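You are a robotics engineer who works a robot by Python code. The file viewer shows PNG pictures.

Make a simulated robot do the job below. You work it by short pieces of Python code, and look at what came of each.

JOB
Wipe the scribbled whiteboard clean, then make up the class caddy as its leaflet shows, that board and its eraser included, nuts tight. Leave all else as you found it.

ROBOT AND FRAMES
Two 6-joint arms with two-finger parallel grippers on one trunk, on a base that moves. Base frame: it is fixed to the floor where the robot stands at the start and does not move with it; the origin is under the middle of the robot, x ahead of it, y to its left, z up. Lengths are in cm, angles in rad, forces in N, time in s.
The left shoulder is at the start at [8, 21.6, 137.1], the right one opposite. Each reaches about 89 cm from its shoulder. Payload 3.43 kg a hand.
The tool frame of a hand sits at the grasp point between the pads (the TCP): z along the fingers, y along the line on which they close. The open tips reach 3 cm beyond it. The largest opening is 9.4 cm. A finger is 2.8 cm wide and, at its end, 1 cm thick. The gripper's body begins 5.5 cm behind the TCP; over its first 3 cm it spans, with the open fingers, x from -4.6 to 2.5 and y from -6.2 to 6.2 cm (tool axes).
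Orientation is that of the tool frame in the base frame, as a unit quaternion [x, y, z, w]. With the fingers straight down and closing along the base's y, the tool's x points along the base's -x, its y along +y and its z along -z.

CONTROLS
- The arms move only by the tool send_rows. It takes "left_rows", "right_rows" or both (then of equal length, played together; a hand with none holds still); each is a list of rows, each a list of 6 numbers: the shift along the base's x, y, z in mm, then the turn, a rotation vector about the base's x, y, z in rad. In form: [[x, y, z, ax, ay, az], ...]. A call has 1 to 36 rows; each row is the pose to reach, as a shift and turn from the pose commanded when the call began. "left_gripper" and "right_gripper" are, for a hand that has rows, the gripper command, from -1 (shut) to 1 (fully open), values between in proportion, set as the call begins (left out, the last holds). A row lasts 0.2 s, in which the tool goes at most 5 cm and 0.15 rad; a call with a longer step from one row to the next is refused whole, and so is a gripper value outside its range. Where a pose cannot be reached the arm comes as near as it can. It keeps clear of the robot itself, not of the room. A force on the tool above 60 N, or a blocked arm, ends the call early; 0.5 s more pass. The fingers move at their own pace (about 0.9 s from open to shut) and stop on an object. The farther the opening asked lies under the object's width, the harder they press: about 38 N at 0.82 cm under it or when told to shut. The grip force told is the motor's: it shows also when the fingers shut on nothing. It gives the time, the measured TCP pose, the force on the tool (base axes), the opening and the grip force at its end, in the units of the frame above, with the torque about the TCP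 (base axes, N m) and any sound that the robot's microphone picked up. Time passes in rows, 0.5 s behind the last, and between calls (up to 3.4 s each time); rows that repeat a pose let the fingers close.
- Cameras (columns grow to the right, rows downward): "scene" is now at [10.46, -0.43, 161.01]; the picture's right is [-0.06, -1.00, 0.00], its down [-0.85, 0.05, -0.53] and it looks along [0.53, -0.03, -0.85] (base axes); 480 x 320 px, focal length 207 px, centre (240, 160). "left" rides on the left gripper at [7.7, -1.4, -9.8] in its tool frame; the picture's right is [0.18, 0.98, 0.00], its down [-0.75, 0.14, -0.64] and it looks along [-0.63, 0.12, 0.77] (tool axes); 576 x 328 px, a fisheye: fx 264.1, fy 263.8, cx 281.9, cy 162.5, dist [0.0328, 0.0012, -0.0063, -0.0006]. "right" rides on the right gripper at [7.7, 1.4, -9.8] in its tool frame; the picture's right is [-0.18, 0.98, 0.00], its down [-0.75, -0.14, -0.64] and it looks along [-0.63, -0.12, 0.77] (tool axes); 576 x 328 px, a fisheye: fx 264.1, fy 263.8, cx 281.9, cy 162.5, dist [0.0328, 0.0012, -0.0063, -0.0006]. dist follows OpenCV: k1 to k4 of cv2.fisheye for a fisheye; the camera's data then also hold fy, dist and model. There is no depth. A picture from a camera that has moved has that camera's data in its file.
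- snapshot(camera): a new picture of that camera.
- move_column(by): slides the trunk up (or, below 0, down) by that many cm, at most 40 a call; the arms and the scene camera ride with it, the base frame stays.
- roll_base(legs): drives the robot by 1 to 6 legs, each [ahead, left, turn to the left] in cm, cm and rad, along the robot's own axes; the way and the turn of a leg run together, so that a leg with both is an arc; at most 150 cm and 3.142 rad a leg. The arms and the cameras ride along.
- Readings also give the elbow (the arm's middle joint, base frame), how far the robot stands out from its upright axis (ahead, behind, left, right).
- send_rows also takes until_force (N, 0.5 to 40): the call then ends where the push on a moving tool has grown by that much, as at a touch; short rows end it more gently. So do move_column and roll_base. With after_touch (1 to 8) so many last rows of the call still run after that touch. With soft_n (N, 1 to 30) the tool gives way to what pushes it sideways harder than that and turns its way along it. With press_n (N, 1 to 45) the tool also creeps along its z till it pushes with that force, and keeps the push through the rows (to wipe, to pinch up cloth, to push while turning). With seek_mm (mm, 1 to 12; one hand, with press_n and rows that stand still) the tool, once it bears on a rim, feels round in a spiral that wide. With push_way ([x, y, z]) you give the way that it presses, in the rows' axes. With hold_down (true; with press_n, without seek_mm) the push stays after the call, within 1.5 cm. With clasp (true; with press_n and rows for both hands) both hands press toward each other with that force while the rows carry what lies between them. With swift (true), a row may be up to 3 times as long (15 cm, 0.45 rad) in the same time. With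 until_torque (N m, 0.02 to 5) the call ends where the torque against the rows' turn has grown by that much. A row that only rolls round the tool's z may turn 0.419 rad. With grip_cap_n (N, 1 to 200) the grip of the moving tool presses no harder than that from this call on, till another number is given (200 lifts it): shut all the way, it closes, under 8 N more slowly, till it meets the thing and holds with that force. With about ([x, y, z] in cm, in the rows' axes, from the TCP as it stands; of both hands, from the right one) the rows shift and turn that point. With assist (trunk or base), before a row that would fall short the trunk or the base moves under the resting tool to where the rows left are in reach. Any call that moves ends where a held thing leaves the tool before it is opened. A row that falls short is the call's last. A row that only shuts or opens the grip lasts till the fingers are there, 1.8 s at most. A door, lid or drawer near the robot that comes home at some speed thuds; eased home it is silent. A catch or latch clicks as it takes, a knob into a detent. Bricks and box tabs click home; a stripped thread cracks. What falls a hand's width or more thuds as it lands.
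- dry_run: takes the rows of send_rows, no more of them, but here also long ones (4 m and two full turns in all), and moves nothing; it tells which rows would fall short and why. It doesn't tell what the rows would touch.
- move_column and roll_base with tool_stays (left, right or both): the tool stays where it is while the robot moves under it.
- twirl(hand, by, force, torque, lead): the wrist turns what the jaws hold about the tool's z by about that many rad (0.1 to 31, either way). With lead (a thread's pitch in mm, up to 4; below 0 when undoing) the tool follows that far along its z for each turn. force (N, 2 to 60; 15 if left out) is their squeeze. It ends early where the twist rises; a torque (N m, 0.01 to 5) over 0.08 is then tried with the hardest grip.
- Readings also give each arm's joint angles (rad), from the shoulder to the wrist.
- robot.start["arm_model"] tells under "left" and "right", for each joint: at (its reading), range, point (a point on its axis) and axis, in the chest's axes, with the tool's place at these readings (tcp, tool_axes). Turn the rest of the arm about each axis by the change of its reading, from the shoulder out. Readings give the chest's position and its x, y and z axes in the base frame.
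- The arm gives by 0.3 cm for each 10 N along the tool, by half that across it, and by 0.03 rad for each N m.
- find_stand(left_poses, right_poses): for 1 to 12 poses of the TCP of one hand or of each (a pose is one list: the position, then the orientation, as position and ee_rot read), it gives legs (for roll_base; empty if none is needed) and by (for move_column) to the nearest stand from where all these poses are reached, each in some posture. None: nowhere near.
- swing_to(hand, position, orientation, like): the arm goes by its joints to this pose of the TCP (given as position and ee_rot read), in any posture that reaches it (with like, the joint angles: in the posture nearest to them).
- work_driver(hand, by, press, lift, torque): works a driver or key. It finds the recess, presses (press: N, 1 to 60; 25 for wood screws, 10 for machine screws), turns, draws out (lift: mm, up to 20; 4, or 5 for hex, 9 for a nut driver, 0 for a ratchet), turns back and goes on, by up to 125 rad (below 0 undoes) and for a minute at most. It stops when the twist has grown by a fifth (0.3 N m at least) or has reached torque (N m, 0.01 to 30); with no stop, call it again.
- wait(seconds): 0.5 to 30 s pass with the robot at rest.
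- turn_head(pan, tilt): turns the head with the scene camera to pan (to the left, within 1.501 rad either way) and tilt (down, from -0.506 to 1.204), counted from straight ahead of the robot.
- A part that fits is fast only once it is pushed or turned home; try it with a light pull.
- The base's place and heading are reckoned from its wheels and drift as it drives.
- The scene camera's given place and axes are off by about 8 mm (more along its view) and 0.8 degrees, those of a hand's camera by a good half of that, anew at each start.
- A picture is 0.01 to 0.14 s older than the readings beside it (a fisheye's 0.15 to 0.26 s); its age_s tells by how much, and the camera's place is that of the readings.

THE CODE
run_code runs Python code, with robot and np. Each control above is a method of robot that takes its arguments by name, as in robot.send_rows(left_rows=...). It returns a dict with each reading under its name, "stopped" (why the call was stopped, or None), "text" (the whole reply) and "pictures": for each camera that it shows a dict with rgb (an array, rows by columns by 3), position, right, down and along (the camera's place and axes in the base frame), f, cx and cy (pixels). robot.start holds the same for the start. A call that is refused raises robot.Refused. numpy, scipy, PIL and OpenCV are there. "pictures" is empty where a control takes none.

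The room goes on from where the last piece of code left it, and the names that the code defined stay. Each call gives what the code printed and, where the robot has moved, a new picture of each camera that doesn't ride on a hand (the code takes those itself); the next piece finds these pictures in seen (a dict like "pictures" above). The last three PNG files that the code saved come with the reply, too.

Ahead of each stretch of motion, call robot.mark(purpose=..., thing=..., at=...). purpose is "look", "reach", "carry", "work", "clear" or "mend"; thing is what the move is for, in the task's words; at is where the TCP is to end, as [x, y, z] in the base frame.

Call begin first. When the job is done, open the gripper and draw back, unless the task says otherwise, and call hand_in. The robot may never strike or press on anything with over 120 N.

Request:
begin()

```text
The code runs in /workdir/runs/start0.
time: 0.0
left_position: [43.37, 15.78, 89.6]
left_ee_rot: [0.001, 1.0, 0.0, 0.0]
left_wrist_force: [-0.3, 0.0, -0.6]
left_torque: [0.03, -0.02, -0.01]
left_gripper_width: 9.42
left_grip_force: 0.0
left_joint angles: [-0.161, 0.037, 0.0, 1.937, 0.0, -1.976, 0.161]
left_elbow: [12.88, 20.96, 100.76]
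right_position: [57.63, -24.56, 92.05]
right_ee_rot: [0.001, 1.0, 0.0, -0.001]
right_wrist_force: [0.3, -0.4, 0.9]
right_torque: [0.01, -0.02, 0.03]
right_gripper_width: 9.42
right_grip_force: 0.0
right_joint angles: [0.061, 0.429, 0.0, 1.471, 0.0, -1.901, -0.061]
right_elbow: [26.45, -22.51, 105.79]
trunk travel left (down, up): [-70.3, 13.7]
robot x, y, heading: [0.26, -0.07, 0.006]
stands out: [62.2, 33.2, 30.4, 30.8]
chest position: [-0.02, 0.01, 137.12]
chest axes: [[1.0, 0.0, -0.0002], [0.0, 1.0, 0.0], [0.0002, 0.0, 1.0]]
head pan, tilt: [-0.058, 1.014]
at 0 s; pictures: scene
```

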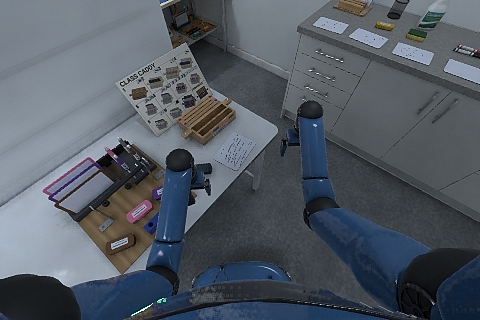

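```python
from PIL import Image
import cv2, json
print(robot.start.keys())
print(robot.start['arm_model'])
print(robot.start['text'])
def save(p,name,s=3,crop=None):
    im=Image.fromarray(p['rgb'])
    if crop: im=im.crop(crop)
    im=im.resize((im.width*s,im.height*s),Image.LANCZOS)
    im.save(name)
r=robot.snapshot(camera='scene')
print(r.keys(), {k:v for k,v in r['pictures']['scene'].items() if k!='rgb'})
save(r['pictures']['scene'],'s.png',3)
l=robot.snapshot(camera='left');save(l['pictures']['left'],'l.png',2)
print({k:v for k,v in l['pictures']['left'].items() if k!='rgb'})
l=robot.snapshot(camera='right');save(l['pictures']['right'],'r.png',2)
```

```text
dict_keys(['stopped', 'text', 'time', 'left_position', 'left_ee_rot', 'left_wrist_force', 'left_torque', 'left_gripper_width', 'left_grip_force', 'left_joint angles', 'left_elbow', 'right_position', 'right_ee_rot', 'right_wrist_force', 'right_torque', 'right_gripper_width', 'right_grip_force', 'right_joint angles', 'right_elbow', 'trunk travel left (down, up)', 'robot x, y, heading', 'stands out', 'chest position', 'chest axes', 'head pan, tilt', 'pictures', 'arm_model'])
{'left': {'at': [-0.16022, 0.03718, 0.0, 1.93801, 0.0, -1.97519, 0.16005], 'range': [[-1.8675, 1.8675], [-1.15192, 2.16421], [0.0, 0.0], [0.03491, 2.56563], [-2.86234, 2.86234], [-2.00713, 2.00713], [-3.00197, 3.00197]], 'point': [[7.97, 21.57, 10.21], [7.97, 21.57, 0.02], [8.37, 21.5, -10.84], [12.96, 20.76, -36.06], [23.62, 19.04, -35.46], [43.22, 15.87, -26.96], [43.22, 15.87, -33.96]], 'axis': [[-0.0002, 0.0, 1.0], [-0.1595, -0.9872, 0.0], [0.0, 0.0, 0.0], [-0.1595, -0.9872, 0.0], [-0.9075, 0.1466, -0.3937], [-0.1595, -0.9872, -0.0001], [-0.0003, 0.0, 1.0]], 'slides': [False, False, False, False, False, False, False], 'tcp': [43.22, 15.87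, -47.46], 'tool_axes': [[-1.0, 0.0002, -0.0003], [0.0002, 1.0, 0.0], [0.0003, 0.0, -1.0]]}, 'right': {'at': [0.06056, 0.42953, 0.0, 1.47114, 0.0, -1.90049, -0.06056], 'range': [[-1.8675, 1.8675], [-1.15192, 2.16421], [0.0, 0.0], [0.03491, 2.56563], [-2.86234, 2.86234], [-2.00713, 2.00713], [-3.00197, 3.00197]], 'point': [[7.97, -21.56, 10.21], [7.97, -21.56, 0.02], [12.49, -21.84, -9.86], [26.4, -22.68, -31.38], [37.19, -23.33, -31.59], [57.58, -24.57, -24.6], [57.58, -24.57, -31.6]], 'axis': [[0.0002, 0.0, -1.0], [-0.0606, -0.9982, 0.0], [0.0, 0.0, 0.0], [-0.0606, -0.9982, 0.0], [0.9443, -0.0573, 0.3241], [-0.0606, -0.9982, 0.0], [0.0003, -0.0001, -1.0]], 'slides': [False, False, False, False, False, False, False], 'tcp': [57.59, -24.57, -45.1], 'tool_axes': [[-1.0, 0.0, -0.0003], [0.0, 1.0, -0.0001], [0.0003, -0.0001, -1.0]]}}
time: 0.0
left_position: [43.37, 15.78, 89.6]
left_ee_rot: [0.001, 1.0, 0.0, 0.0]
left_wrist_force: [-0.3, 0.0, -0.6]
left_torque: [0.03, -0.02, -0.01]
left_gripper_width: 9.42
left_grip_force: 0.0
left_joint angles: [-0.161, 0.037, 0.0, 1.937, 0.0, -1.976, 0.161]
left_elbow: [12.88, 20.96, 100.76]
right_position: [57.63, -24.56, 92.05]
right_ee_rot: [0.001, 1.0, 0.0, -0.001]
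right_wrist_force: [0.3, -0.4, 0.9]
right_torque: [0.01, -0.02, 0.03]
right_gripper_width: 9.42
right_grip_force: 0.0
right_joint angles: [0.061, 0.429, 0.0, 1.471, 0.0, -1.901, -0.061]
right_elbow: [26.45, -22.51, 105.79]
trunk travel left (down, up): [-70.3, 13.7]
robot x, y, heading: [0.26, -0.07, 0.006]
stands out: [62.2, 33.2, 30.4, 30.8]
chest position: [-0.02, 0.01, 137.12]
chest axes: [[1.0, 0.0, -0.0002], [0.0, 1.0, 0.0], [0.0002, 0.0, 1.0]]
head pan, tilt: [-0.058, 1.014]
dict_keys(['stopped', 'text', 'taken', 'pictures']) {'position': array([ 10.46,  -0.43, 161.01]), 'right': array([-0.0576, -0.9983,  0.    ]), 'down': array([-0.8472,  0.0489, -0.5289]), 'along': array([ 0.5281, -0.0305, -0.8487]), 'f': 207.4, 'cx': 240.0, 'cy': 160.0, 'age_s': 0.024}
{'position': array([35.63, 14.33, 99.46]), 'right': array([-1.846e-01,  9.828e-01, -5.000e-04]), 'down': array([0.7539, 0.1419, 0.6415]), 'along': array([ 0.6305,  0.1181, -0.7671]), 'f': 264.1, 'cx': 281.9, 'cy': 162.5, 'fy': 263.8, 'dist': array([ 0.0328,  0.0012, -0.0063, -0.0006]), 'model': 'fisheye', 'age_s': 0.221}
at 0 s; pictures: s.png, l.png, r.png
```

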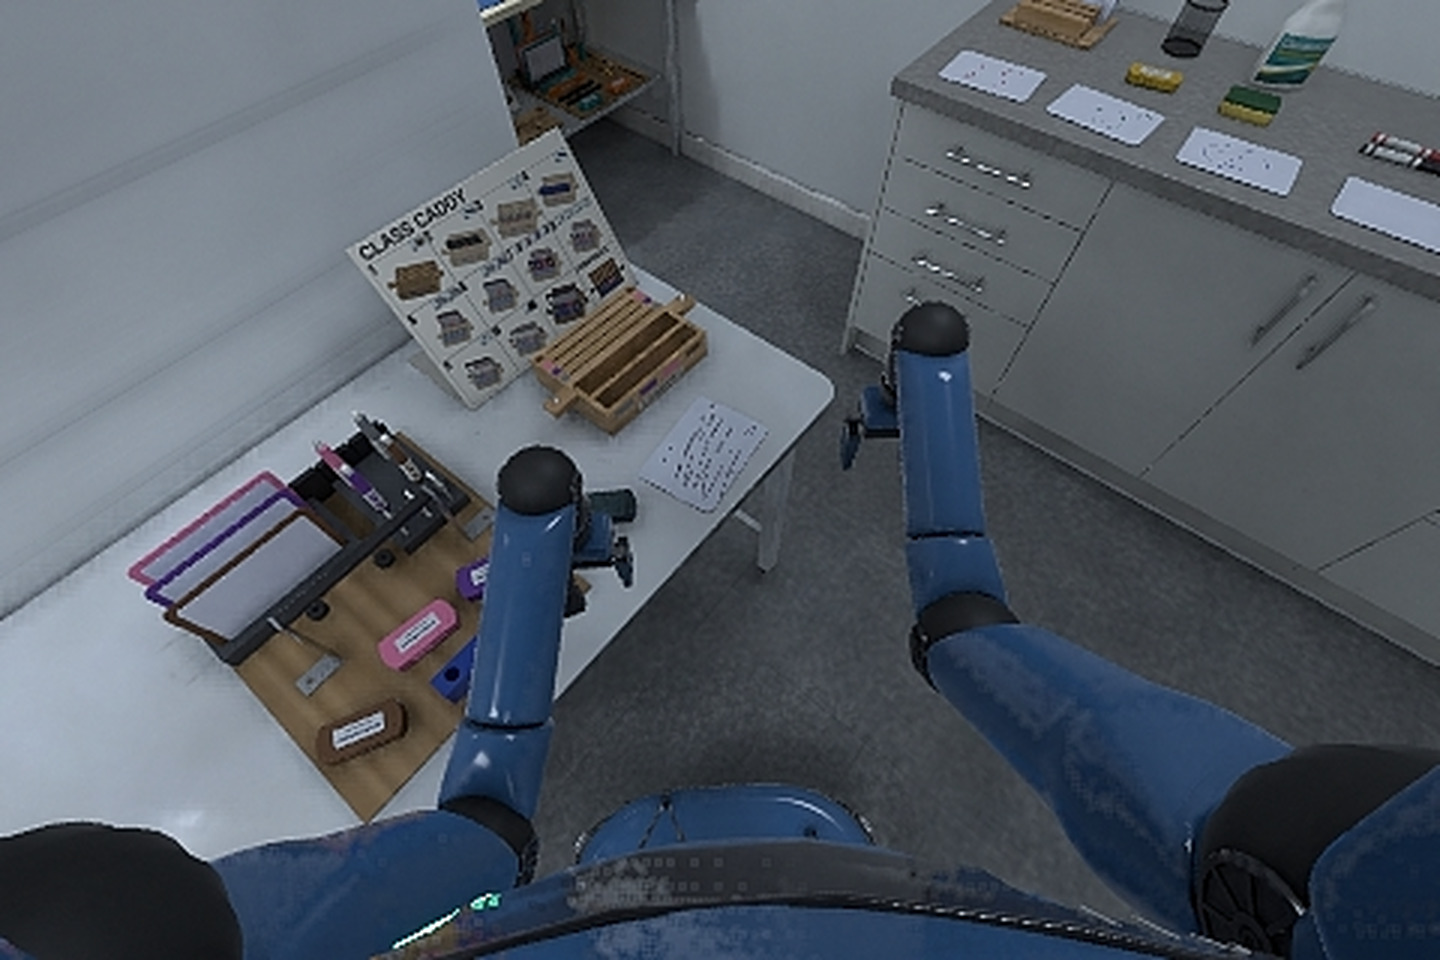

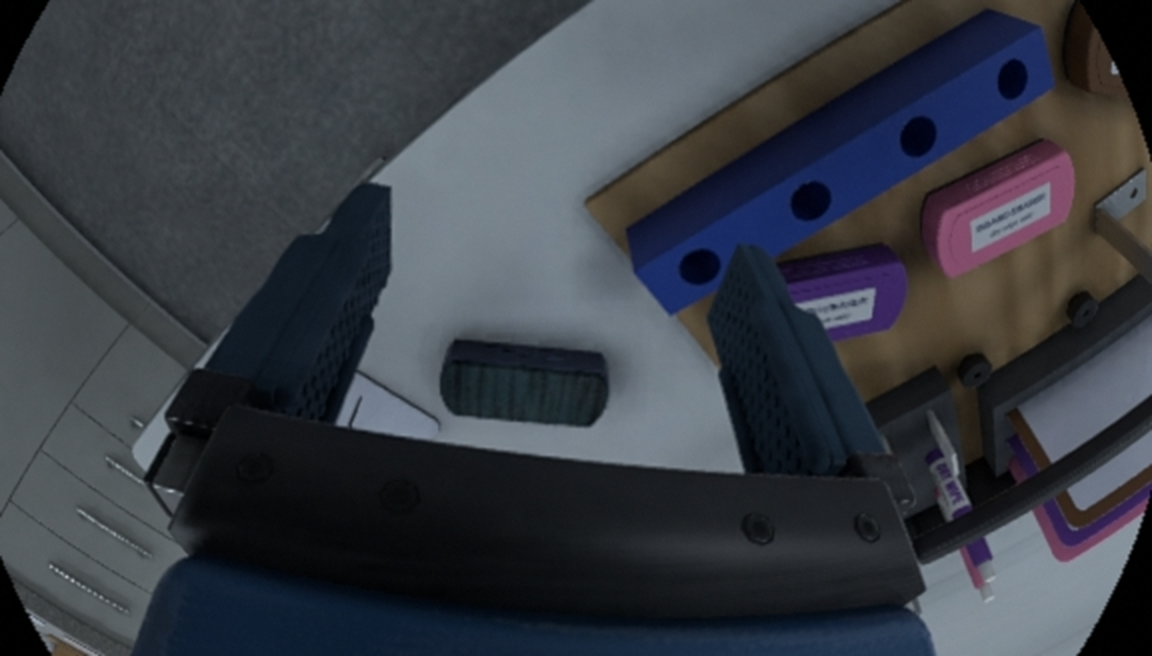

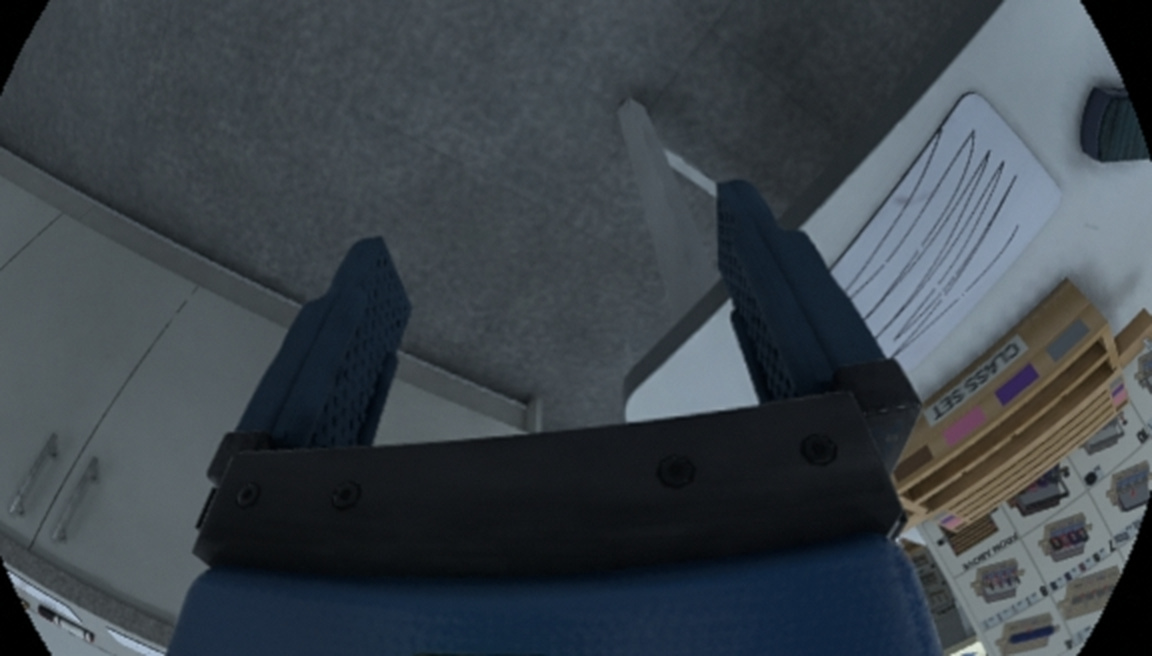

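```python
from scipy.spatial.transform import Rotation as Rot
np.set_printoptions(precision=3,suppress=True,linewidth=150)
def ray(p,u,v):
    if p.get('model')=='fisheye':
        x=(u-p['cx'])/p['f']; y=(v-p['cy'])/p['fy']
        rd=np.hypot(x,y); th=rd; k=p['dist']
        for _ in range(20):
            f=th*(1+k[0]*th**2+k[1]*th**4+k[2]*th**6+k[3]*th**8)-rd
            df=1+3*k[0]*th**2+5*k[1]*th**4+7*k[2]*th**6+9*k[3]*th**8
            th-=f/df
        s=np.sin(th)/max(rd,1e-9)
        d=x*s*p['right']+y*s*p['down']+np.cos(th)*p['along']
    else:
        d=(u-p['cx'])/p['f']*p['right']+(v-p['cy'])/p['f']*p['down']+p['along']
    return np.array(p['position'],float), d/np.linalg.norm(d)
def proj(p,X):
    X=np.atleast_2d(np.array(X,float))-p['position']
    x=X@p['right'];y=X@p['down'];z=X@p['along']
    if p.get('model')=='fisheye':
        r=np.hypot(x,y);th=np.arctan2(r,z);k=p['dist']
        rd=th*(1+k[0]*th**2+k[1]*th**4+k[2]*th**6+k[3]*th**8)
        s=rd/np.maximum(r,1e-9)
        return np.c_[p['cx']+p['f']*x*s,p['cy']+p['fy']*y*s]
    return np.c_[p['cx']+p['f']*x/z,p['cy']+p['f']*y/z]
def onz(p,u,v,z):
    o,d=ray(p,u,v); return o+d*(z-o[2])/d[2]
def tri(obs):
    A=np.zeros((3,3));b=np.zeros(3);R=[]
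    for p,u,v in obs:
        o,d=ray(p,u,v);M=np.eye(3)-np.outer(d,d);A+=M;b+=M@o;R.append((o,M))
    X=np.linalg.solve(A,b)
    return X,[round(float(np.linalg.norm(M@(X-o))),2) for o,M in R]
S0=r['pictures']['scene']
L0=robot.snapshot(camera='left')['pictures']['left']
R0=robot.snapshot(camera='right')['pictures']['right']
# whiteboard corners
print(tri([(S0,707/3,513/3),(R0,972/2,92/2)]))
print(tri([(S0,640/3,478/3),(R0,1062/2,197/2),(L0,440/2,428/2)]))
for z in (72,75,78):
    print(z,[onz(S0,u/3,v/3,z).round(1) for u,v in [(835,390),(560,693),(640,270),(0,620),(410,345),(370,820),(707,513),(770,432),(700,397),(640,478)]])
```

```text
(array([58.245, -1.016, 75.463]), [0.47, 0.47])
(array([66.012, 10.221, 75.347]), [1.18, 0.44, 0.91])
72 [array([ 84.2, -26. ,  72. ]), array([32.3, 20.6, 72. ]), array([119.6,  10.4,  72. ]), array([ 47.6, 104. ,  72. ]), array([100.3,  54.9,  72. ]), array([18.1, 43.2, 72. ]), array([59.6, -1.1, 72. ]), array([ 75.3, -13. ,  72. ]), array([84., -1., 72.]), array([67. ,  9.8, 72. ])]
75 [array([ 81.7, -25.2,  75. ]), array([31.6, 19.9, 75. ]), array([115.9,  10. ,  75. ]), array([ 46.4, 100.5,  75. ]), array([97.3, 53. , 75. ]), array([17.8, 41.7, 75. ]), array([58. , -1.1, 75. ]), array([ 73.1, -12.6,  75. ]), array([81.5, -1. , 75. ]), array([65.1,  9.5, 75. ])]
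78 [array([ 79.3, -24.3,  78. ]), array([30.8, 19.2, 78. ]), array([112.2,   9.6,  78. ]), array([45.1, 97. , 78. ]), array([94.2, 51.2, 78. ]), array([17.6, 40.3, 78. ]), array([56.3, -1.1, 78. ]), array([ 71. , -12.2,  78. ]), array([79., -1., 78.]), array([63.2,  9.1, 78. ])]
at 0 s; pictures: none, as the robot has not moved
```

```python
robot.mark(purpose='look',thing='table with caddy, leaflet and parts',at=[43.4,15.8,89.6])
o=robot.turn_head(pan=0.62,tilt=0.92)
print(o['text'])
S1=robot.snapshot(camera='scene')['pictures']['scene']
save(S1,'s.png',3)
save(S1,'s2.png',6,(120,60,360,240))
```

```text
time: 1.4
left_position: [43.37, 15.78, 89.6]
left_ee_rot: [0.001, 1.0, 0.0, 0.0]
left_wrist_force: [-1.0, 0.7, -0.3]
left_torque: [0.0, 0.02, 0.01]
left_gripper_width: 9.42
left_grip_force: 0.0
left_joint angles: [-0.161, 0.037, 0.0, 1.937, 0.0, -1.976, 0.161]
left_elbow: [12.88, 20.96, 100.76]
right_position: [57.63, -24.56, 92.05]
right_ee_rot: [0.001, 1.0, 0.0, -0.001]
right_wrist_force: [-0.5, -0.2, -0.5]
right_torque: [0.03, -0.02, -0.01]
right_gripper_width: 9.42
right_grip_force: 0.1
right_joint angles: [0.061, 0.429, 0.0, 1.471, 0.0, -1.901, -0.061]
right_elbow: [26.45, -22.51, 105.79]
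trunk travel left (down, up): [-70.3, 13.7]
robot x, y, heading: [0.26, -0.07, 0.006]
stands out: [62.2, 33.2, 30.4, 30.8]
chest position: [-0.02, 0.01, 137.12]
chest axes: [[1.0, 0.0, -0.0002], [0.0, 1.0, 0.0], [0.0002, 0.0, 1.0]]
head pan, tilt: [0.618, 0.92]
at 1 s; pictures: scene, s.png, s2.png
```

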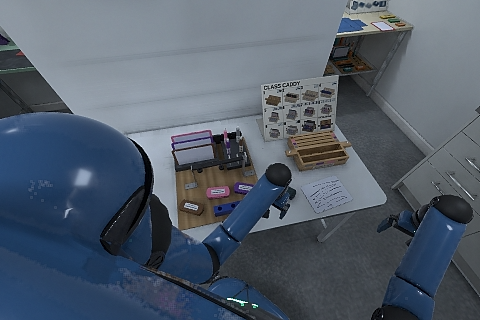

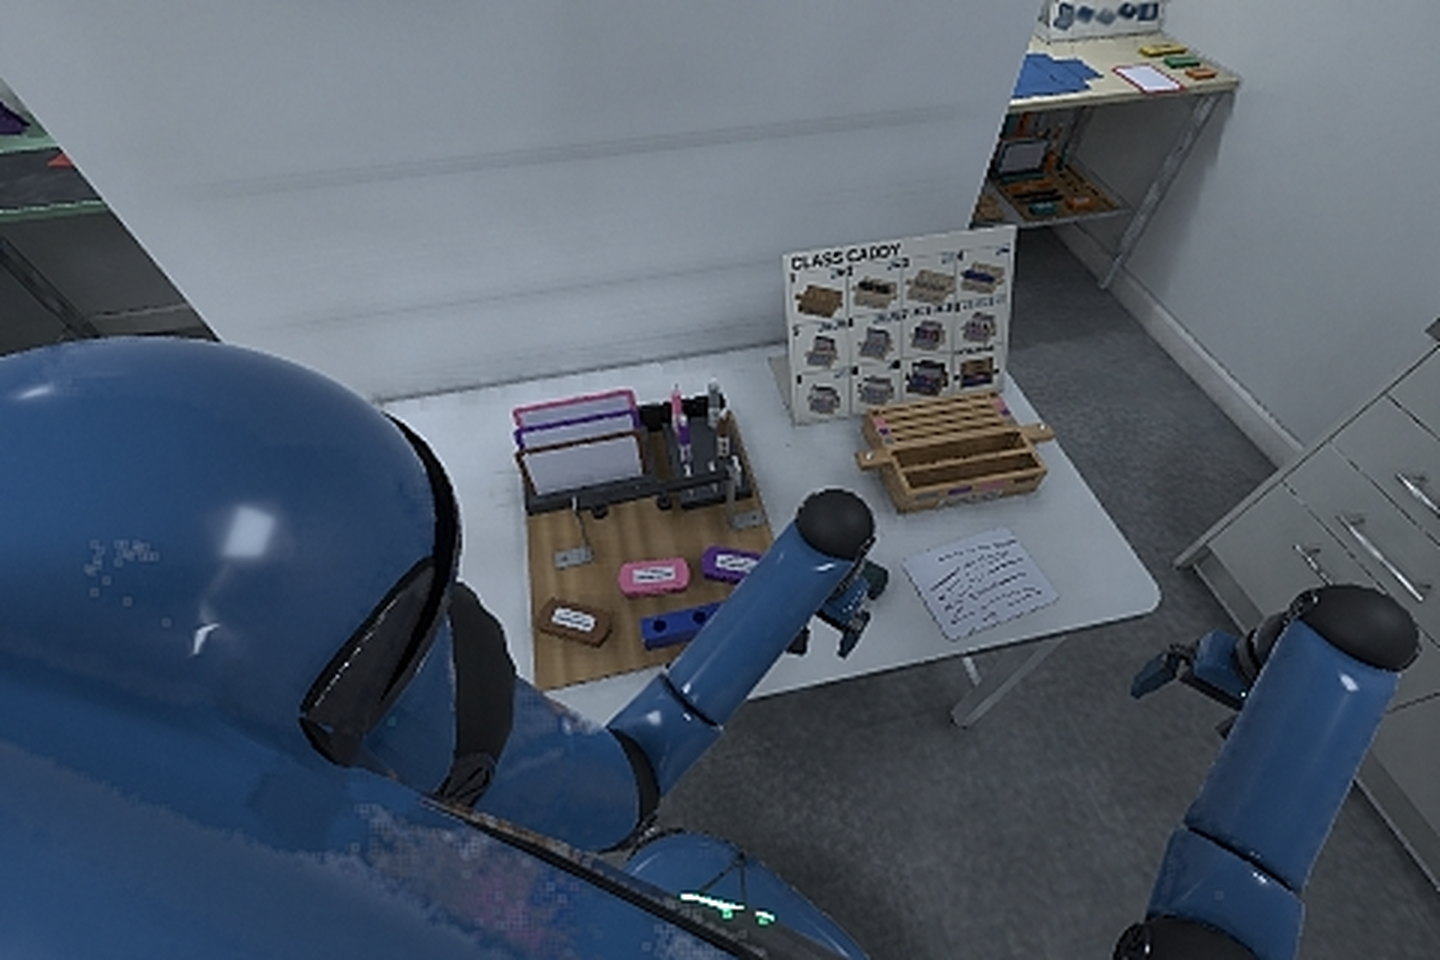

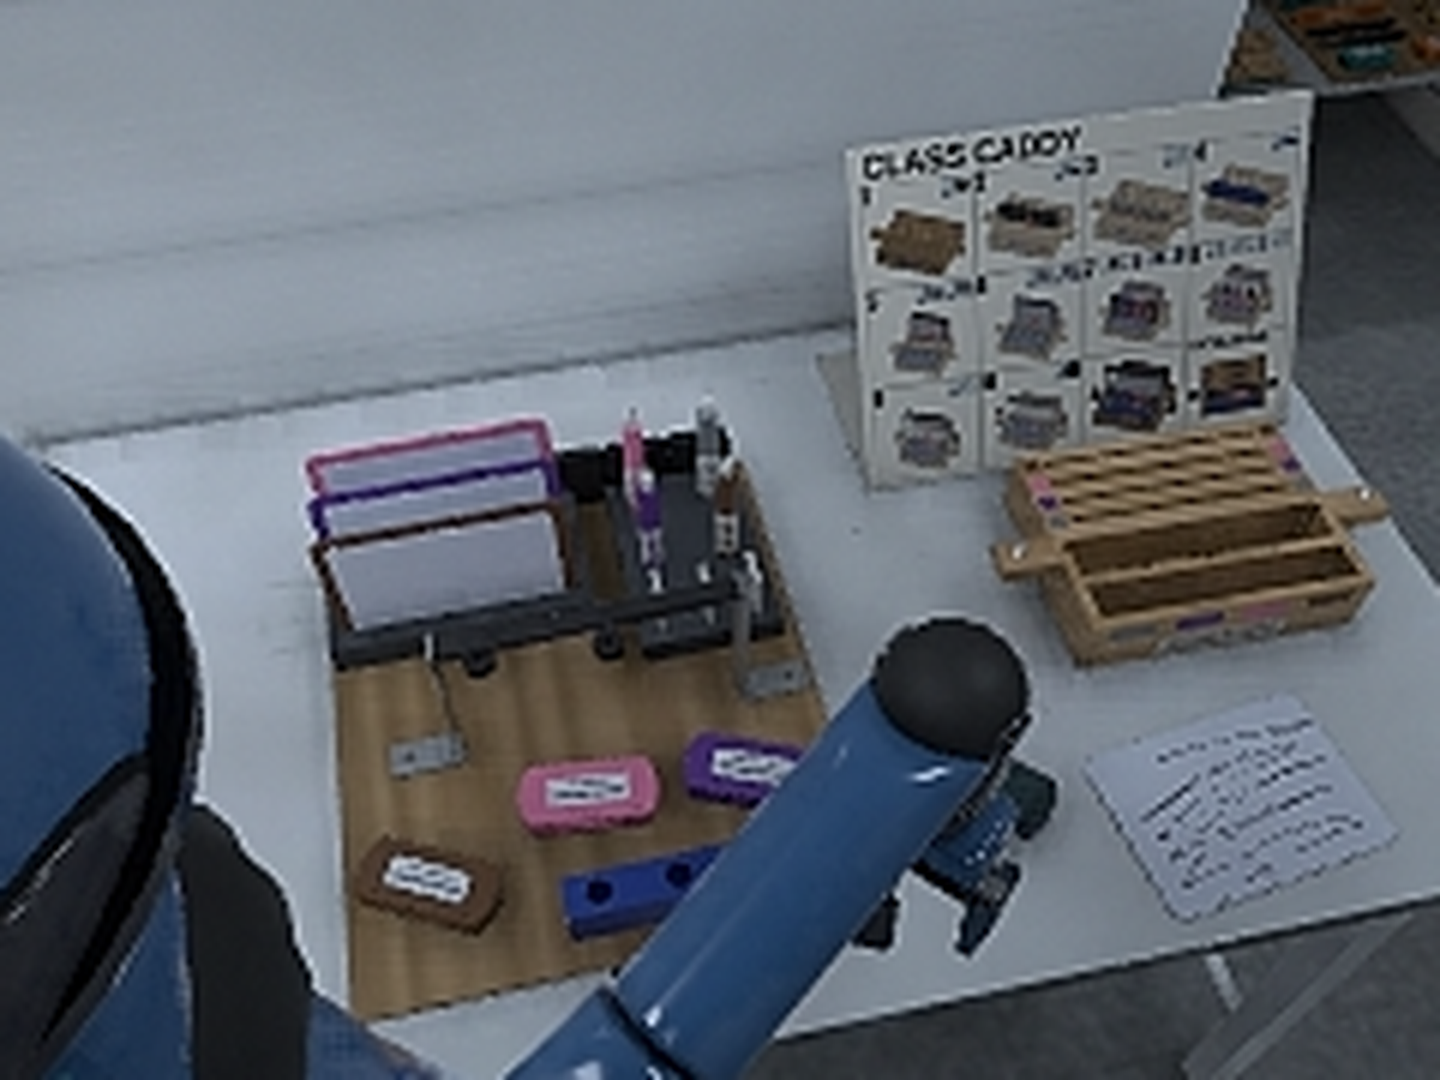

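```python
pts={'tabFR':(1165,608,75),'tabF':(750,699,75),'tabF2':(1050,636,75),'tabBL':(375,403,75),'tabB':(770,345,75),'trayFL':(535,692,75.5),'trayBR':(728,395,75.5),
'caddyFL':(897,514,75),'caddyFR':(1040,490,75),'leafL':(796,424,75),'leafR':(1003,392,75),'wb1':(900,557,75),'wb2':(1005,524,75),'wb3':(1062,598,75),'wb4':(947,641,75),
'counterfoot':(1178,567,0),'tableleg':(957,725,0)}
th=np.radians(47);U=np.array([np.cos(th),np.sin(th),0]);V=np.array([-np.sin(th),np.cos(th),0])
for k,(u,v,z) in pts.items():
    X=onz(S1,u/3,v/3,z);print(k,X.round(1),round(X@U,1),round(X@V,1))
for k,(u,v,z) in {'c1':(845,352,0),'c2':(1440,665,0),'ct1':(892,78,90),'ct2':(1440,265,90)}.items():
    X=onz(S0,u/3,v/3,z);print(k,X.round(1),round(X@U,1),round(X@V,1))
print(tri([(S1,782/3,253/3),(S0,345/3,248/3)]),tri([(S1,1016/3,226/3),(S0,558/3,128/3)]))
print(tri([(S1,796/3,424/3),(S0,472/3,408/3)]))
```

```text
tabFR [ 82.5 -26.1  75. ] 37.2 -78.2
tabF [34.8 17.5 75. ] 36.5 -13.5
tabF2 [ 68.  -13.3  75. ] 36.6 -58.8
tabBL [ 39.9 108.1  75. ] 106.3 44.5
tabB [98.4 55.  75. ] 107.3 -34.5
trayFL [18.2 42.2 75.5] 43.3 15.5
trayBR [80.8 53.4 75.5] 94.2 -22.7
caddyFL [74.7 14.5 75. ] 61.5 -44.8
caddyFR [93.6 -3.5 75. ] 61.3 -70.8
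leafL [82.4 38.9 75. ] 84.6 -33.7
leafR [113.2  10.2  75. ] 84.6 -75.8
wb1 [67.4 10.5 75. ] 53.6 -42.2
wb2 [83.3 -1.  75. ] 56.1 -61.6
wb3 [ 75.2 -12.9  75. ] 41.8 -63.8
wb4 [58.5 -1.3 75. ] 38.9 -43.6
counterfoot [161.8 -52.9   0. ] 71.7 -154.4
tableleg [ 81.3 -17.4   0. ] 42.7 -71.3
c1 [160.8 -52.9   0. ] 71.0 -153.7
c2 [  44.  -187.9    0. ] -107.4 -160.3
ct1 [158.9 -47.8  90. ] 73.4 -148.8
ct2 [  90.9 -128.7   90. ] -32.1 -154.2
(array([ 88.73 ,  48.74 , 103.452]), [0.38, 0.38]) (array([112.967,  19.806, 106.367]), [0.4, 0.4])
(array([75.606, 35.793, 82.522]), [0.35, 0.35])
at 1 s; pictures: none, as the robot has not moved
```

```python
def T2B(u,v,z=0): return u*U+v*V+np.array([0,0,z])
def B2T(X): X=np.array(X,float); return np.array([X@U,X@V,X[2]])
goal=T2B(10,-30)[:2]-np.array([0.26,-0.07]); dth=th-0.006
def R2(a): return np.array([[np.cos(a),-np.sin(a)],[np.sin(a),np.cos(a)]])
way=R2(-dth/2-0.006)@goal/(np.sin(dth/2)/(dth/2))
print(way,dth)
for t in np.linspace(0,1,6):
    a=dth*t; p=R2(a/2)@way*t*np.sinc(a/2/np.pi)
    print(B2T([*p,0]).round(0),B2T([*(p+R2(a)@[43.4,15.8]),0]).round(0),B2T([*(p+R2(a)@[57.6,-24.6]),0]).round(0))
robot.mark(purpose='reach',thing='stand at the table before the whiteboard and caddy',at=list(T2B(67.6,-54.6,92)))
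o=robot.roll_base(legs=[[float(way[0]),float(way[1]),float(dth)]])
print(o['text'])
o=robot.turn_head(pan=0.0,tilt=0.95)
S2=robot.snapshot(camera='scene')['pictures']['scene']
save(S2,'s.png',3)
L2=robot.snapshot(camera='left')['pictures']['left']
R2p=robot.snapshot(camera='right')['pictures']['right']
def saveh(p,name,s=2,crop=None):
    im=Image.fromarray(p['rgb'])
    if crop: im=im.crop(crop)
    im=im.resize((im.width*s,im.height*s),Image.LANCZOS).rotate(180)
    im.save(name)
save(L2,'l.png',2);save(R2p,'r.png',2)
```

```text
[ 21.44  -24.079] 0.8143047484373349
[0. 0. 0.] [ 41. -21.   0.] [ 21. -59.   0.]
[-0. -6.  0.] [ 44. -20.   0.] [ 30. -61.   0.]
[  1. -13.   0.] [ 47. -20.   0.] [ 40. -62.   0.]
[  3. -19.   0.] [ 49. -18.   0.] [ 49. -61.   0.]
[  6. -25.   0.] [ 51. -16.   0.] [ 58. -59.   0.]
[ 10. -30.   0.] [ 53. -14.   0.] [ 67. -55.   0.]
time: 4.1
left_position: [47.46, 28.51, 89.65]
left_ee_rot: [-0.39, 0.921, 0.0, 0.0]
left_wrist_force: [1.1, 0.1, 0.7]
left_torque: [-0.01, 0.03, -0.02]
left_gripper_width: 9.42
left_grip_force: 0.1
left_joint angles: [-0.161, 0.037, 0.0, 1.937, 0.0, -1.976, 0.161]
left_elbow: [23.04, 10.32, 101.29]
right_position: [86.46, 10.5, 91.95]
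right_ee_rot: [-0.39, 0.921, 0.0, 0.0]
right_wrist_force: [-0.2, 0.9, 0.1]
right_torque: [0.0, -0.03, -0.02]
right_gripper_width: 9.42
right_grip_force: 0.0
right_joint angles: [0.061, 0.429, 0.0, 1.471, 0.0, -1.901, -0.061]
right_elbow: [63.42, -10.23, 105.74]
trunk travel left (down, up): [-70.3, 13.7]
robot x, y, heading: [28.93, -13.57, 0.804]
stands out: [62.1, 40.8, 32.5, 36.7]
chest position: [28.7, -13.66, 137.15]
chest axes: [[0.6961, 0.7179, 0.0008], [-0.7179, 0.6961, -0.0006], [-0.001, -0.0002, 1.0]]
head pan, tilt: [0.618, 0.92]
at 6 s; pictures: scene, s.png, l.png, r.png
```

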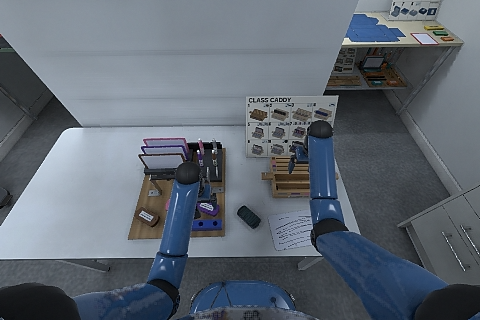

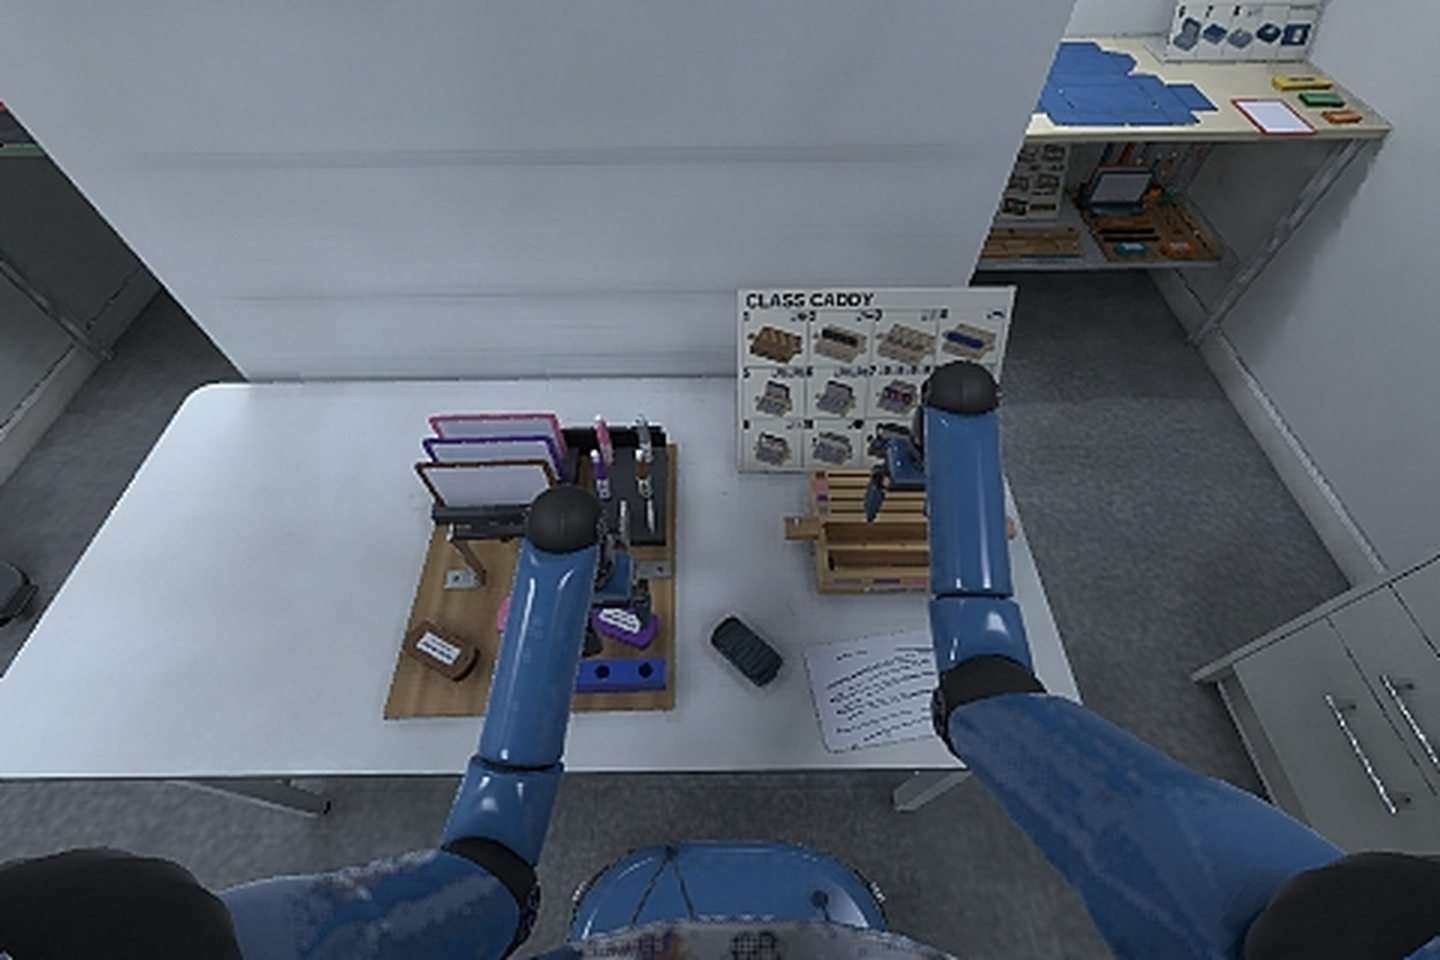

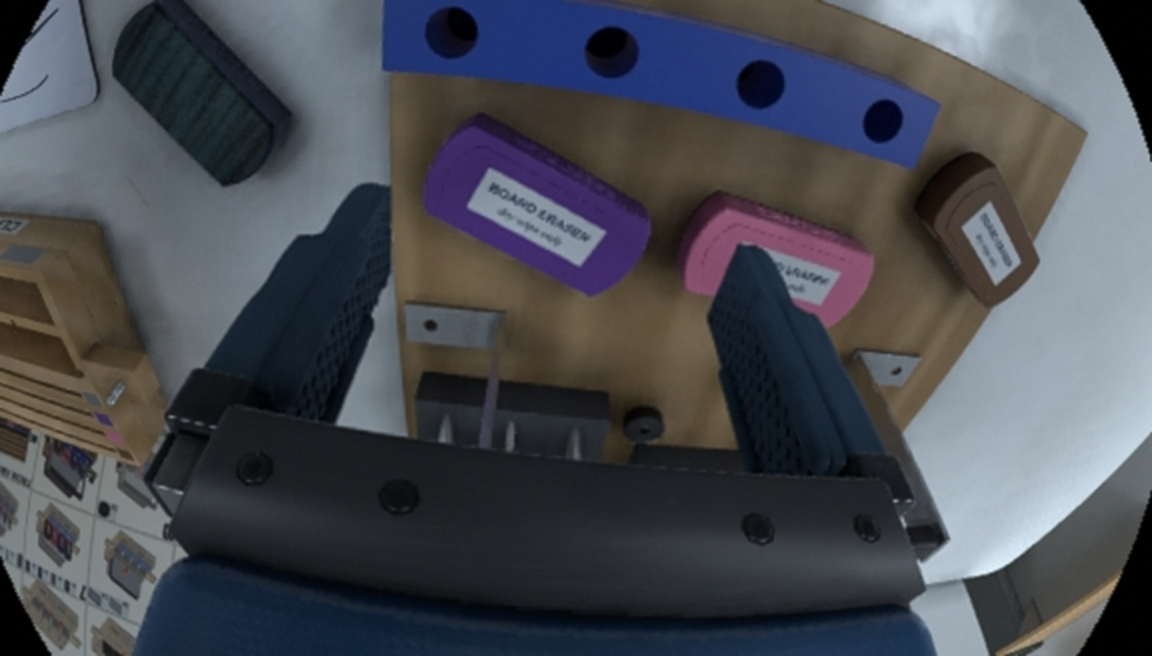

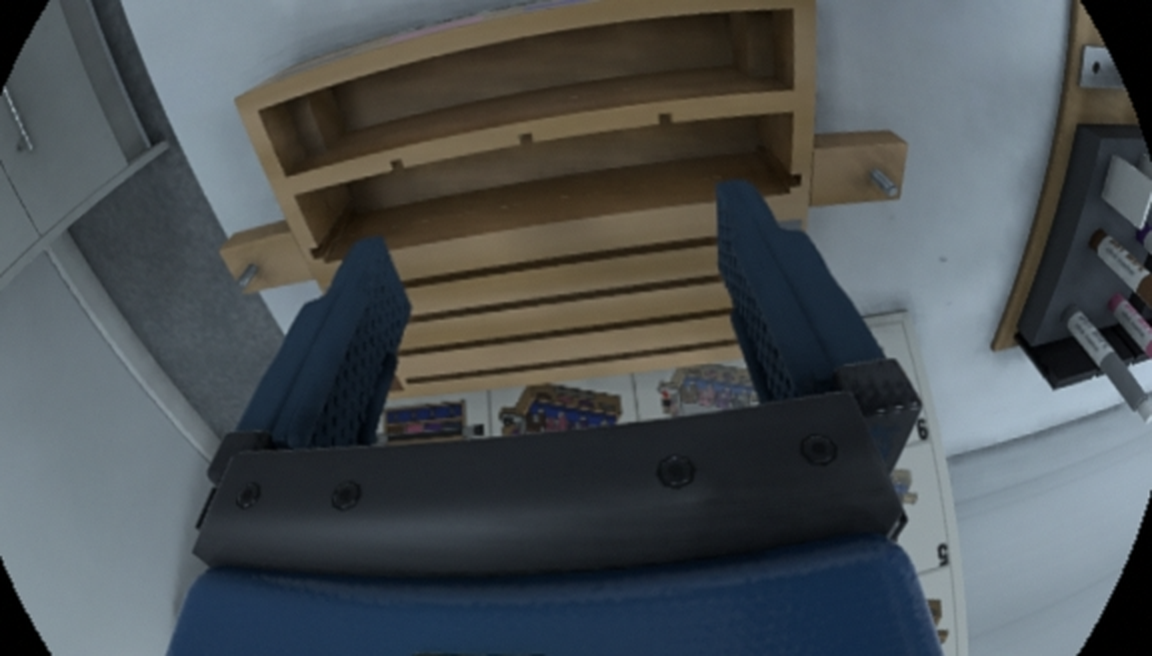

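```python
from scipy.spatial.transform import Slerp
for k,(u,v,z) in {'fe1':(0,777,75),'fe2':(965,769,75),'be1':(215,384,75),'be2':(730,375,75),'trFL':(384,718,75.6),'trFR':(675,709,75.6),'trBR':(677,444,75.6),'leafL':(738,473,75),'wb1':(804,646,75),'wb4':(828,753,75),'cadFL':(820,595,75)}.items():
    X=onz(S2,u/3,v/3,z);print(k,B2T(X).round(1))
RT=Rot.from_rotvec([0,0,th])
RDOWN=Rot.from_quat([0,1,0,0])
def ori(yaw=0,pitch=0,roll=0):
    # table-frame orientation; degrees. pitch>0 swings the fingers toward the tool's -x side (forward at yaw 0); roll about the tool's x
    return Rot.from_euler('z',yaw,degrees=True)*Rot.from_euler('y',-pitch,degrees=True)*Rot.from_euler('x',roll,degrees=True)*RDOWN
last={};cmd={};LOG=[]
def upd(o,sync=()):
    last.update({k:v for k,v in o.items() if k!='pictures'})
    for h in sync: cmd[h]=meas(h)
def meas(h): return B2T(last[h+'_position']), RT.inv()*Rot.from_quat(last[h+'_ee_rot'])
def force(h): return B2T(last[h+'_wrist_force'])
upd(o,('left','right'))
def st(hs=('left','right')):
    for h in hs:
        p,R=meas(h);M=R.as_matrix()
        print(h,'p',p.round(2),'z',M[:,2].round(3),'y',M[:,1].round(3),'F',force(h).round(1),'Tq',B2T(last[h+'_torque']).round(2),'w',last[h+'_gripper_width'],'gf',last[h+'_grip_force'],'q',np.round(last[h+'_joint angles'],2))
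    print('t',last['time'],'stopped',last.get('stopped'),'chest',B2T(last['chest position']).round(1), [l for l in last['text'].split('\n') if l.split(':')[0] not in KNOWN])
KNOWN=set(l.split(':')[0] for l in robot.start['text'].split('\n'))
def dense(start,wps,blend=4.0):
    P=[np.array(start[0],float)];Q=[start[1]]
    for w in wps:
        P.append(np.array(w[0],float));Q.append(w[1] if len(w)>1 and w[1] is not None else Q[-1])
    n=len(P);sl=Slerp(np.arange(n),Rot.concatenate(Q))
    Ls=[max(np.linalg.norm(P[i+1]-P[i]),1e-6) for i in range(n-1)]
    ts=np.linspace(0,n-1,200*(n-1)+1);X=np.array([np.interp(ts,np.arange(n),[p[k] for p in P]) for k in range(3)]).T
    for i in range(1,n-1):
        b=wps[i-1][2] if len(wps[i-1])>2 else blend
        a0=min(0.5,b/Ls[i-1]);a1=min(0.5,b/Ls[i])
        if b<=0: continue
        m=(ts>=i-a0)&(ts<=i+a1)
        if m.sum()<3: continue
        s=np.where(ts[m]<i,0.5*(ts[m]-(i-a0))/a0,0.5+0.5*(ts[m]-i)/a1)[:,None]
        A=P[i]+(P[i-1]-P[i])*a0;C=P[i]+(P[i+1]-P[i])*a1
        X[m]=(1-s)**2*A+2*s*(1-s)*P[i]+s**2*C
    return X,sl(ts)
def plan(start,wps,v=4.0,w=0.125,n=None,blend=4.0,ease=True):
    X,Q=dense(start,wps,blend)
    ds=np.maximum(np.linalg.norm(np.diff(X,axis=0),axis=1)/v,(Q[1:]*Q[:-1].inv()).magnitude()/w)+1e-9
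    s=np.r_[0,np.cumsum(ds)];tot=s[-1]
    need=max(1,int(np.ceil(tot))+(2 if ease and tot>1.5 else (1 if ease else 0)))
    if n is None: n=need
    wt=np.ones(n)
    if ease and n>=4: wt[0]=wt[-1]=0.35;wt[1]=wt[-2]=0.75 if n>4 else 1
    elif ease and n==3: wt[0]=wt[-1]=0.6
    elif ease and n==2: wt[-1]=0.6
    ss=np.cumsum(wt)/wt.sum()*tot
    idx=np.interp(ss,s,np.arange(len(s)));i0=np.clip(np.floor(idx).astype(int),0,len(s)-2);f=idx-i0
    return [(X[i]*(1-a)+X[i+1]*a, Rot.from_rotvec((Q[i+1]*Q[i].inv()).as_rotvec()*a)*Q[i]) for i,a in zip(i0,f)]
def torows(h,poses):
    p0,R0_=cmd[h]
    return [[float(x) for x in np.r_[RT.apply(p-p0)*10,RT.apply((R*R0_.inv()).as_rotvec())]] for p,R in poses]
def mk(left=None,right=None,hold=0,**kw):
    W={h:w for h,w in (('left',left),('right',right)) if w is not None}
    n=kw.pop('n',None) or max(len(plan(cmd[h],w,**kw)) for h,w in W.items())
    out={h:plan(cmd[h],w,n=n,**kw) for h,w in W.items()}
    return {h:ps+[ps[-1]]*hold for h,ps in out.items()}
def gcmd(wd): return float(np.clip(wd/9.42*2-1,-1,1))
def play(PS,lg=None,rg=None,quiet=False,**kw):
    n=len(next(iter(PS.values())))
    for a in range(0,n,36):
        args={h+'_rows':torows(h,ps[a:a+36]) for h,ps in PS.items()}
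        if lg is not None and a==0: args['left_gripper']=gcmd(lg)
        if rg is not None and a==0: args['right_gripper']=gcmd(rg)
        o=robot.send_rows(**args,**kw);upd(o);LOG.append(o['text'])
        special=any(k in kw for k in ('press_n','soft_n','seek_mm','about'))
        for h,ps in PS.items():
            tgt=ps[a:a+36][-1];m=meas(h)
            if o['stopped'] or special or np.linalg.norm(m[0]-tgt[0])>1.5: cmd[h]=m
            else: cmd[h]=tgt
        if o['stopped']: break
    if not quiet: st(tuple(PS))
    return o
def go(left=None,right=None,lg=None,rg=None,hold=0,v=4.0,w=0.125,n=None,blend=4.0,ease=True,**kw):
    return play(mk(left,right,hold=hold,v=v,w=w,n=n,blend=blend,ease=ease),lg,rg,**kw)
def dry(left=None,right=None,**kw):
    PS=mk(left,right,**kw)
    PS={h:(ps if len(ps)<=36 else [ps[int(i)] for i in np.linspace(0,len(ps)-1,36)]) for h,ps in PS.items()}
    o=robot.dry_run(**{h+'_rows':torows(h,ps) for h,ps in PS.items()});print(len(next(iter(PS.values()))),'rows:',o['text']);return o
def mark(purpose,thing,p): robot.mark(purpose=purpose,thing=thing,at=[float(x) for x in T2B(*p)])
PICS={}
def snap(cam,name=None):
    p=dict(robot.snapshot(camera=cam)['pictures'][cam])
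    for k in ('position','right','down','along'): p[k]=B2T(p[k])
    if cam!='scene': p['tcp']=meas(cam)
    p['cam']=cam
    if name: PICS[name]=p
    return p
def cvt(p,cam):
    p=dict(p)
    for k in ('position','right','down','along'): p[k]=B2T(p[k])
    p['cam']=cam
    if cam!='scene': p['tcp']=meas(cam)
    return p
PICS['S2']=cvt(S2,'scene');PICS['L2']=cvt(L2,'left');PICS['R2']=cvt(R2p,'right')
st()
dry(right=[((70,-54,100),ori(0,47))])
```

```text
fe1 [37.9 60.9 75. ]
fe2 [ 36.5 -62.3  75. ]
be1 [107.4  65.   75. ]
be2 [107.9 -34.2  75. ]
trFL [44.1 13.8 75.6]
trFR [ 44.6 -25.   75.6]
trBR [ 90.3 -24.3  75.6]
leafL [ 84.2 -34.9  75. ]
wb1 [ 53.2 -43.3  75. ]
wb4 [ 38.8 -45.   75. ]
cadFL [ 61.1 -46.5  75. ]
left p [ 53.5  -15.33  89.63] z [ 0.  0. -1.] y [0.021 1.    0.   ] F [-0.3  0.3 -0.3] Tq [-0.   -0.01  0.03] w 9.42 gf 0.0 q [-0.16  0.04  0.    1.94  0.   -1.97  0.16]
right p [ 66.97 -56.2   92.01] z [ 0.  0. -1.] y [0.021 1.    0.   ] F [0.8 0.3 0.2] Tq [-0.02  0.02 -0.04] w 9.42 gf 0.0 q [ 0.06  0.43  0.    1.47  0.   -1.9  -0.06]
t 5.5 stopped None chest [  9.8 -30.4 137.2] []
9 rows: every row is in reach
at 6 s; pictures: scene
```

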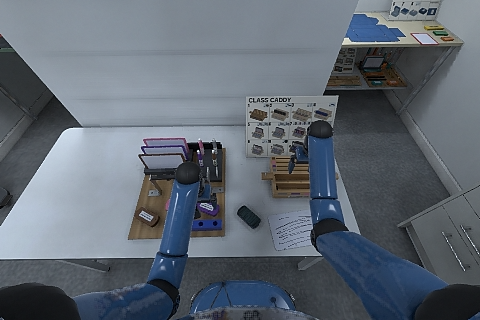

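```python
mark('look','leaflet and parts',(70,-54,100))
go(left=[((62,-13,108),ori(0,8))],right=[((70,-54,100),ori(0,47))])
pr=snap('right','R3');pl=snap('left','L3');ps=snap('scene','S3')
saveh(pr,'r.png',3);saveh(pl,'l.png',3);save(ps,'s.png',5,(110,90,370,270))
```

```text
left p [ 54.18 -15.16  91.27] z [ 0.017 -0.001 -1.   ] y [ 0.021  1.    -0.001] F [ 0.6 -0.  -0.6] Tq [-0.03 -0.03 -0.02] w 9.42 gf 0.0 q [-0.15  0.07  0.    1.96 -0.   -2.01  0.15]
right p [ 67.36 -55.73  93.2 ] z [ 0.123 -0.003 -0.992] y [ 0.022  1.    -0.   ] F [-0.5 -0.2  0.2] Tq [0.01 0.01 0.01] w 9.42 gf 0.1 q [ 0.06  0.38  0.    1.58  0.01 -1.84 -0.05]
t 6.3 stopped None chest [  9.8 -30.4 137.2] ['left hand out of reach, approached as far as the arm can: row 2 (row 2: joint 5 at its end (1 is at the shoulder); short by 1.0 cm and 0.0 rad)', "left joints allow a turn about the tool's z of: [3.142, -2.793]", "right joints allow a turn about the tool's z of: [2.967, -2.793]"]
at 6 s; pictures: scene, r.png, l.png, s.png
```

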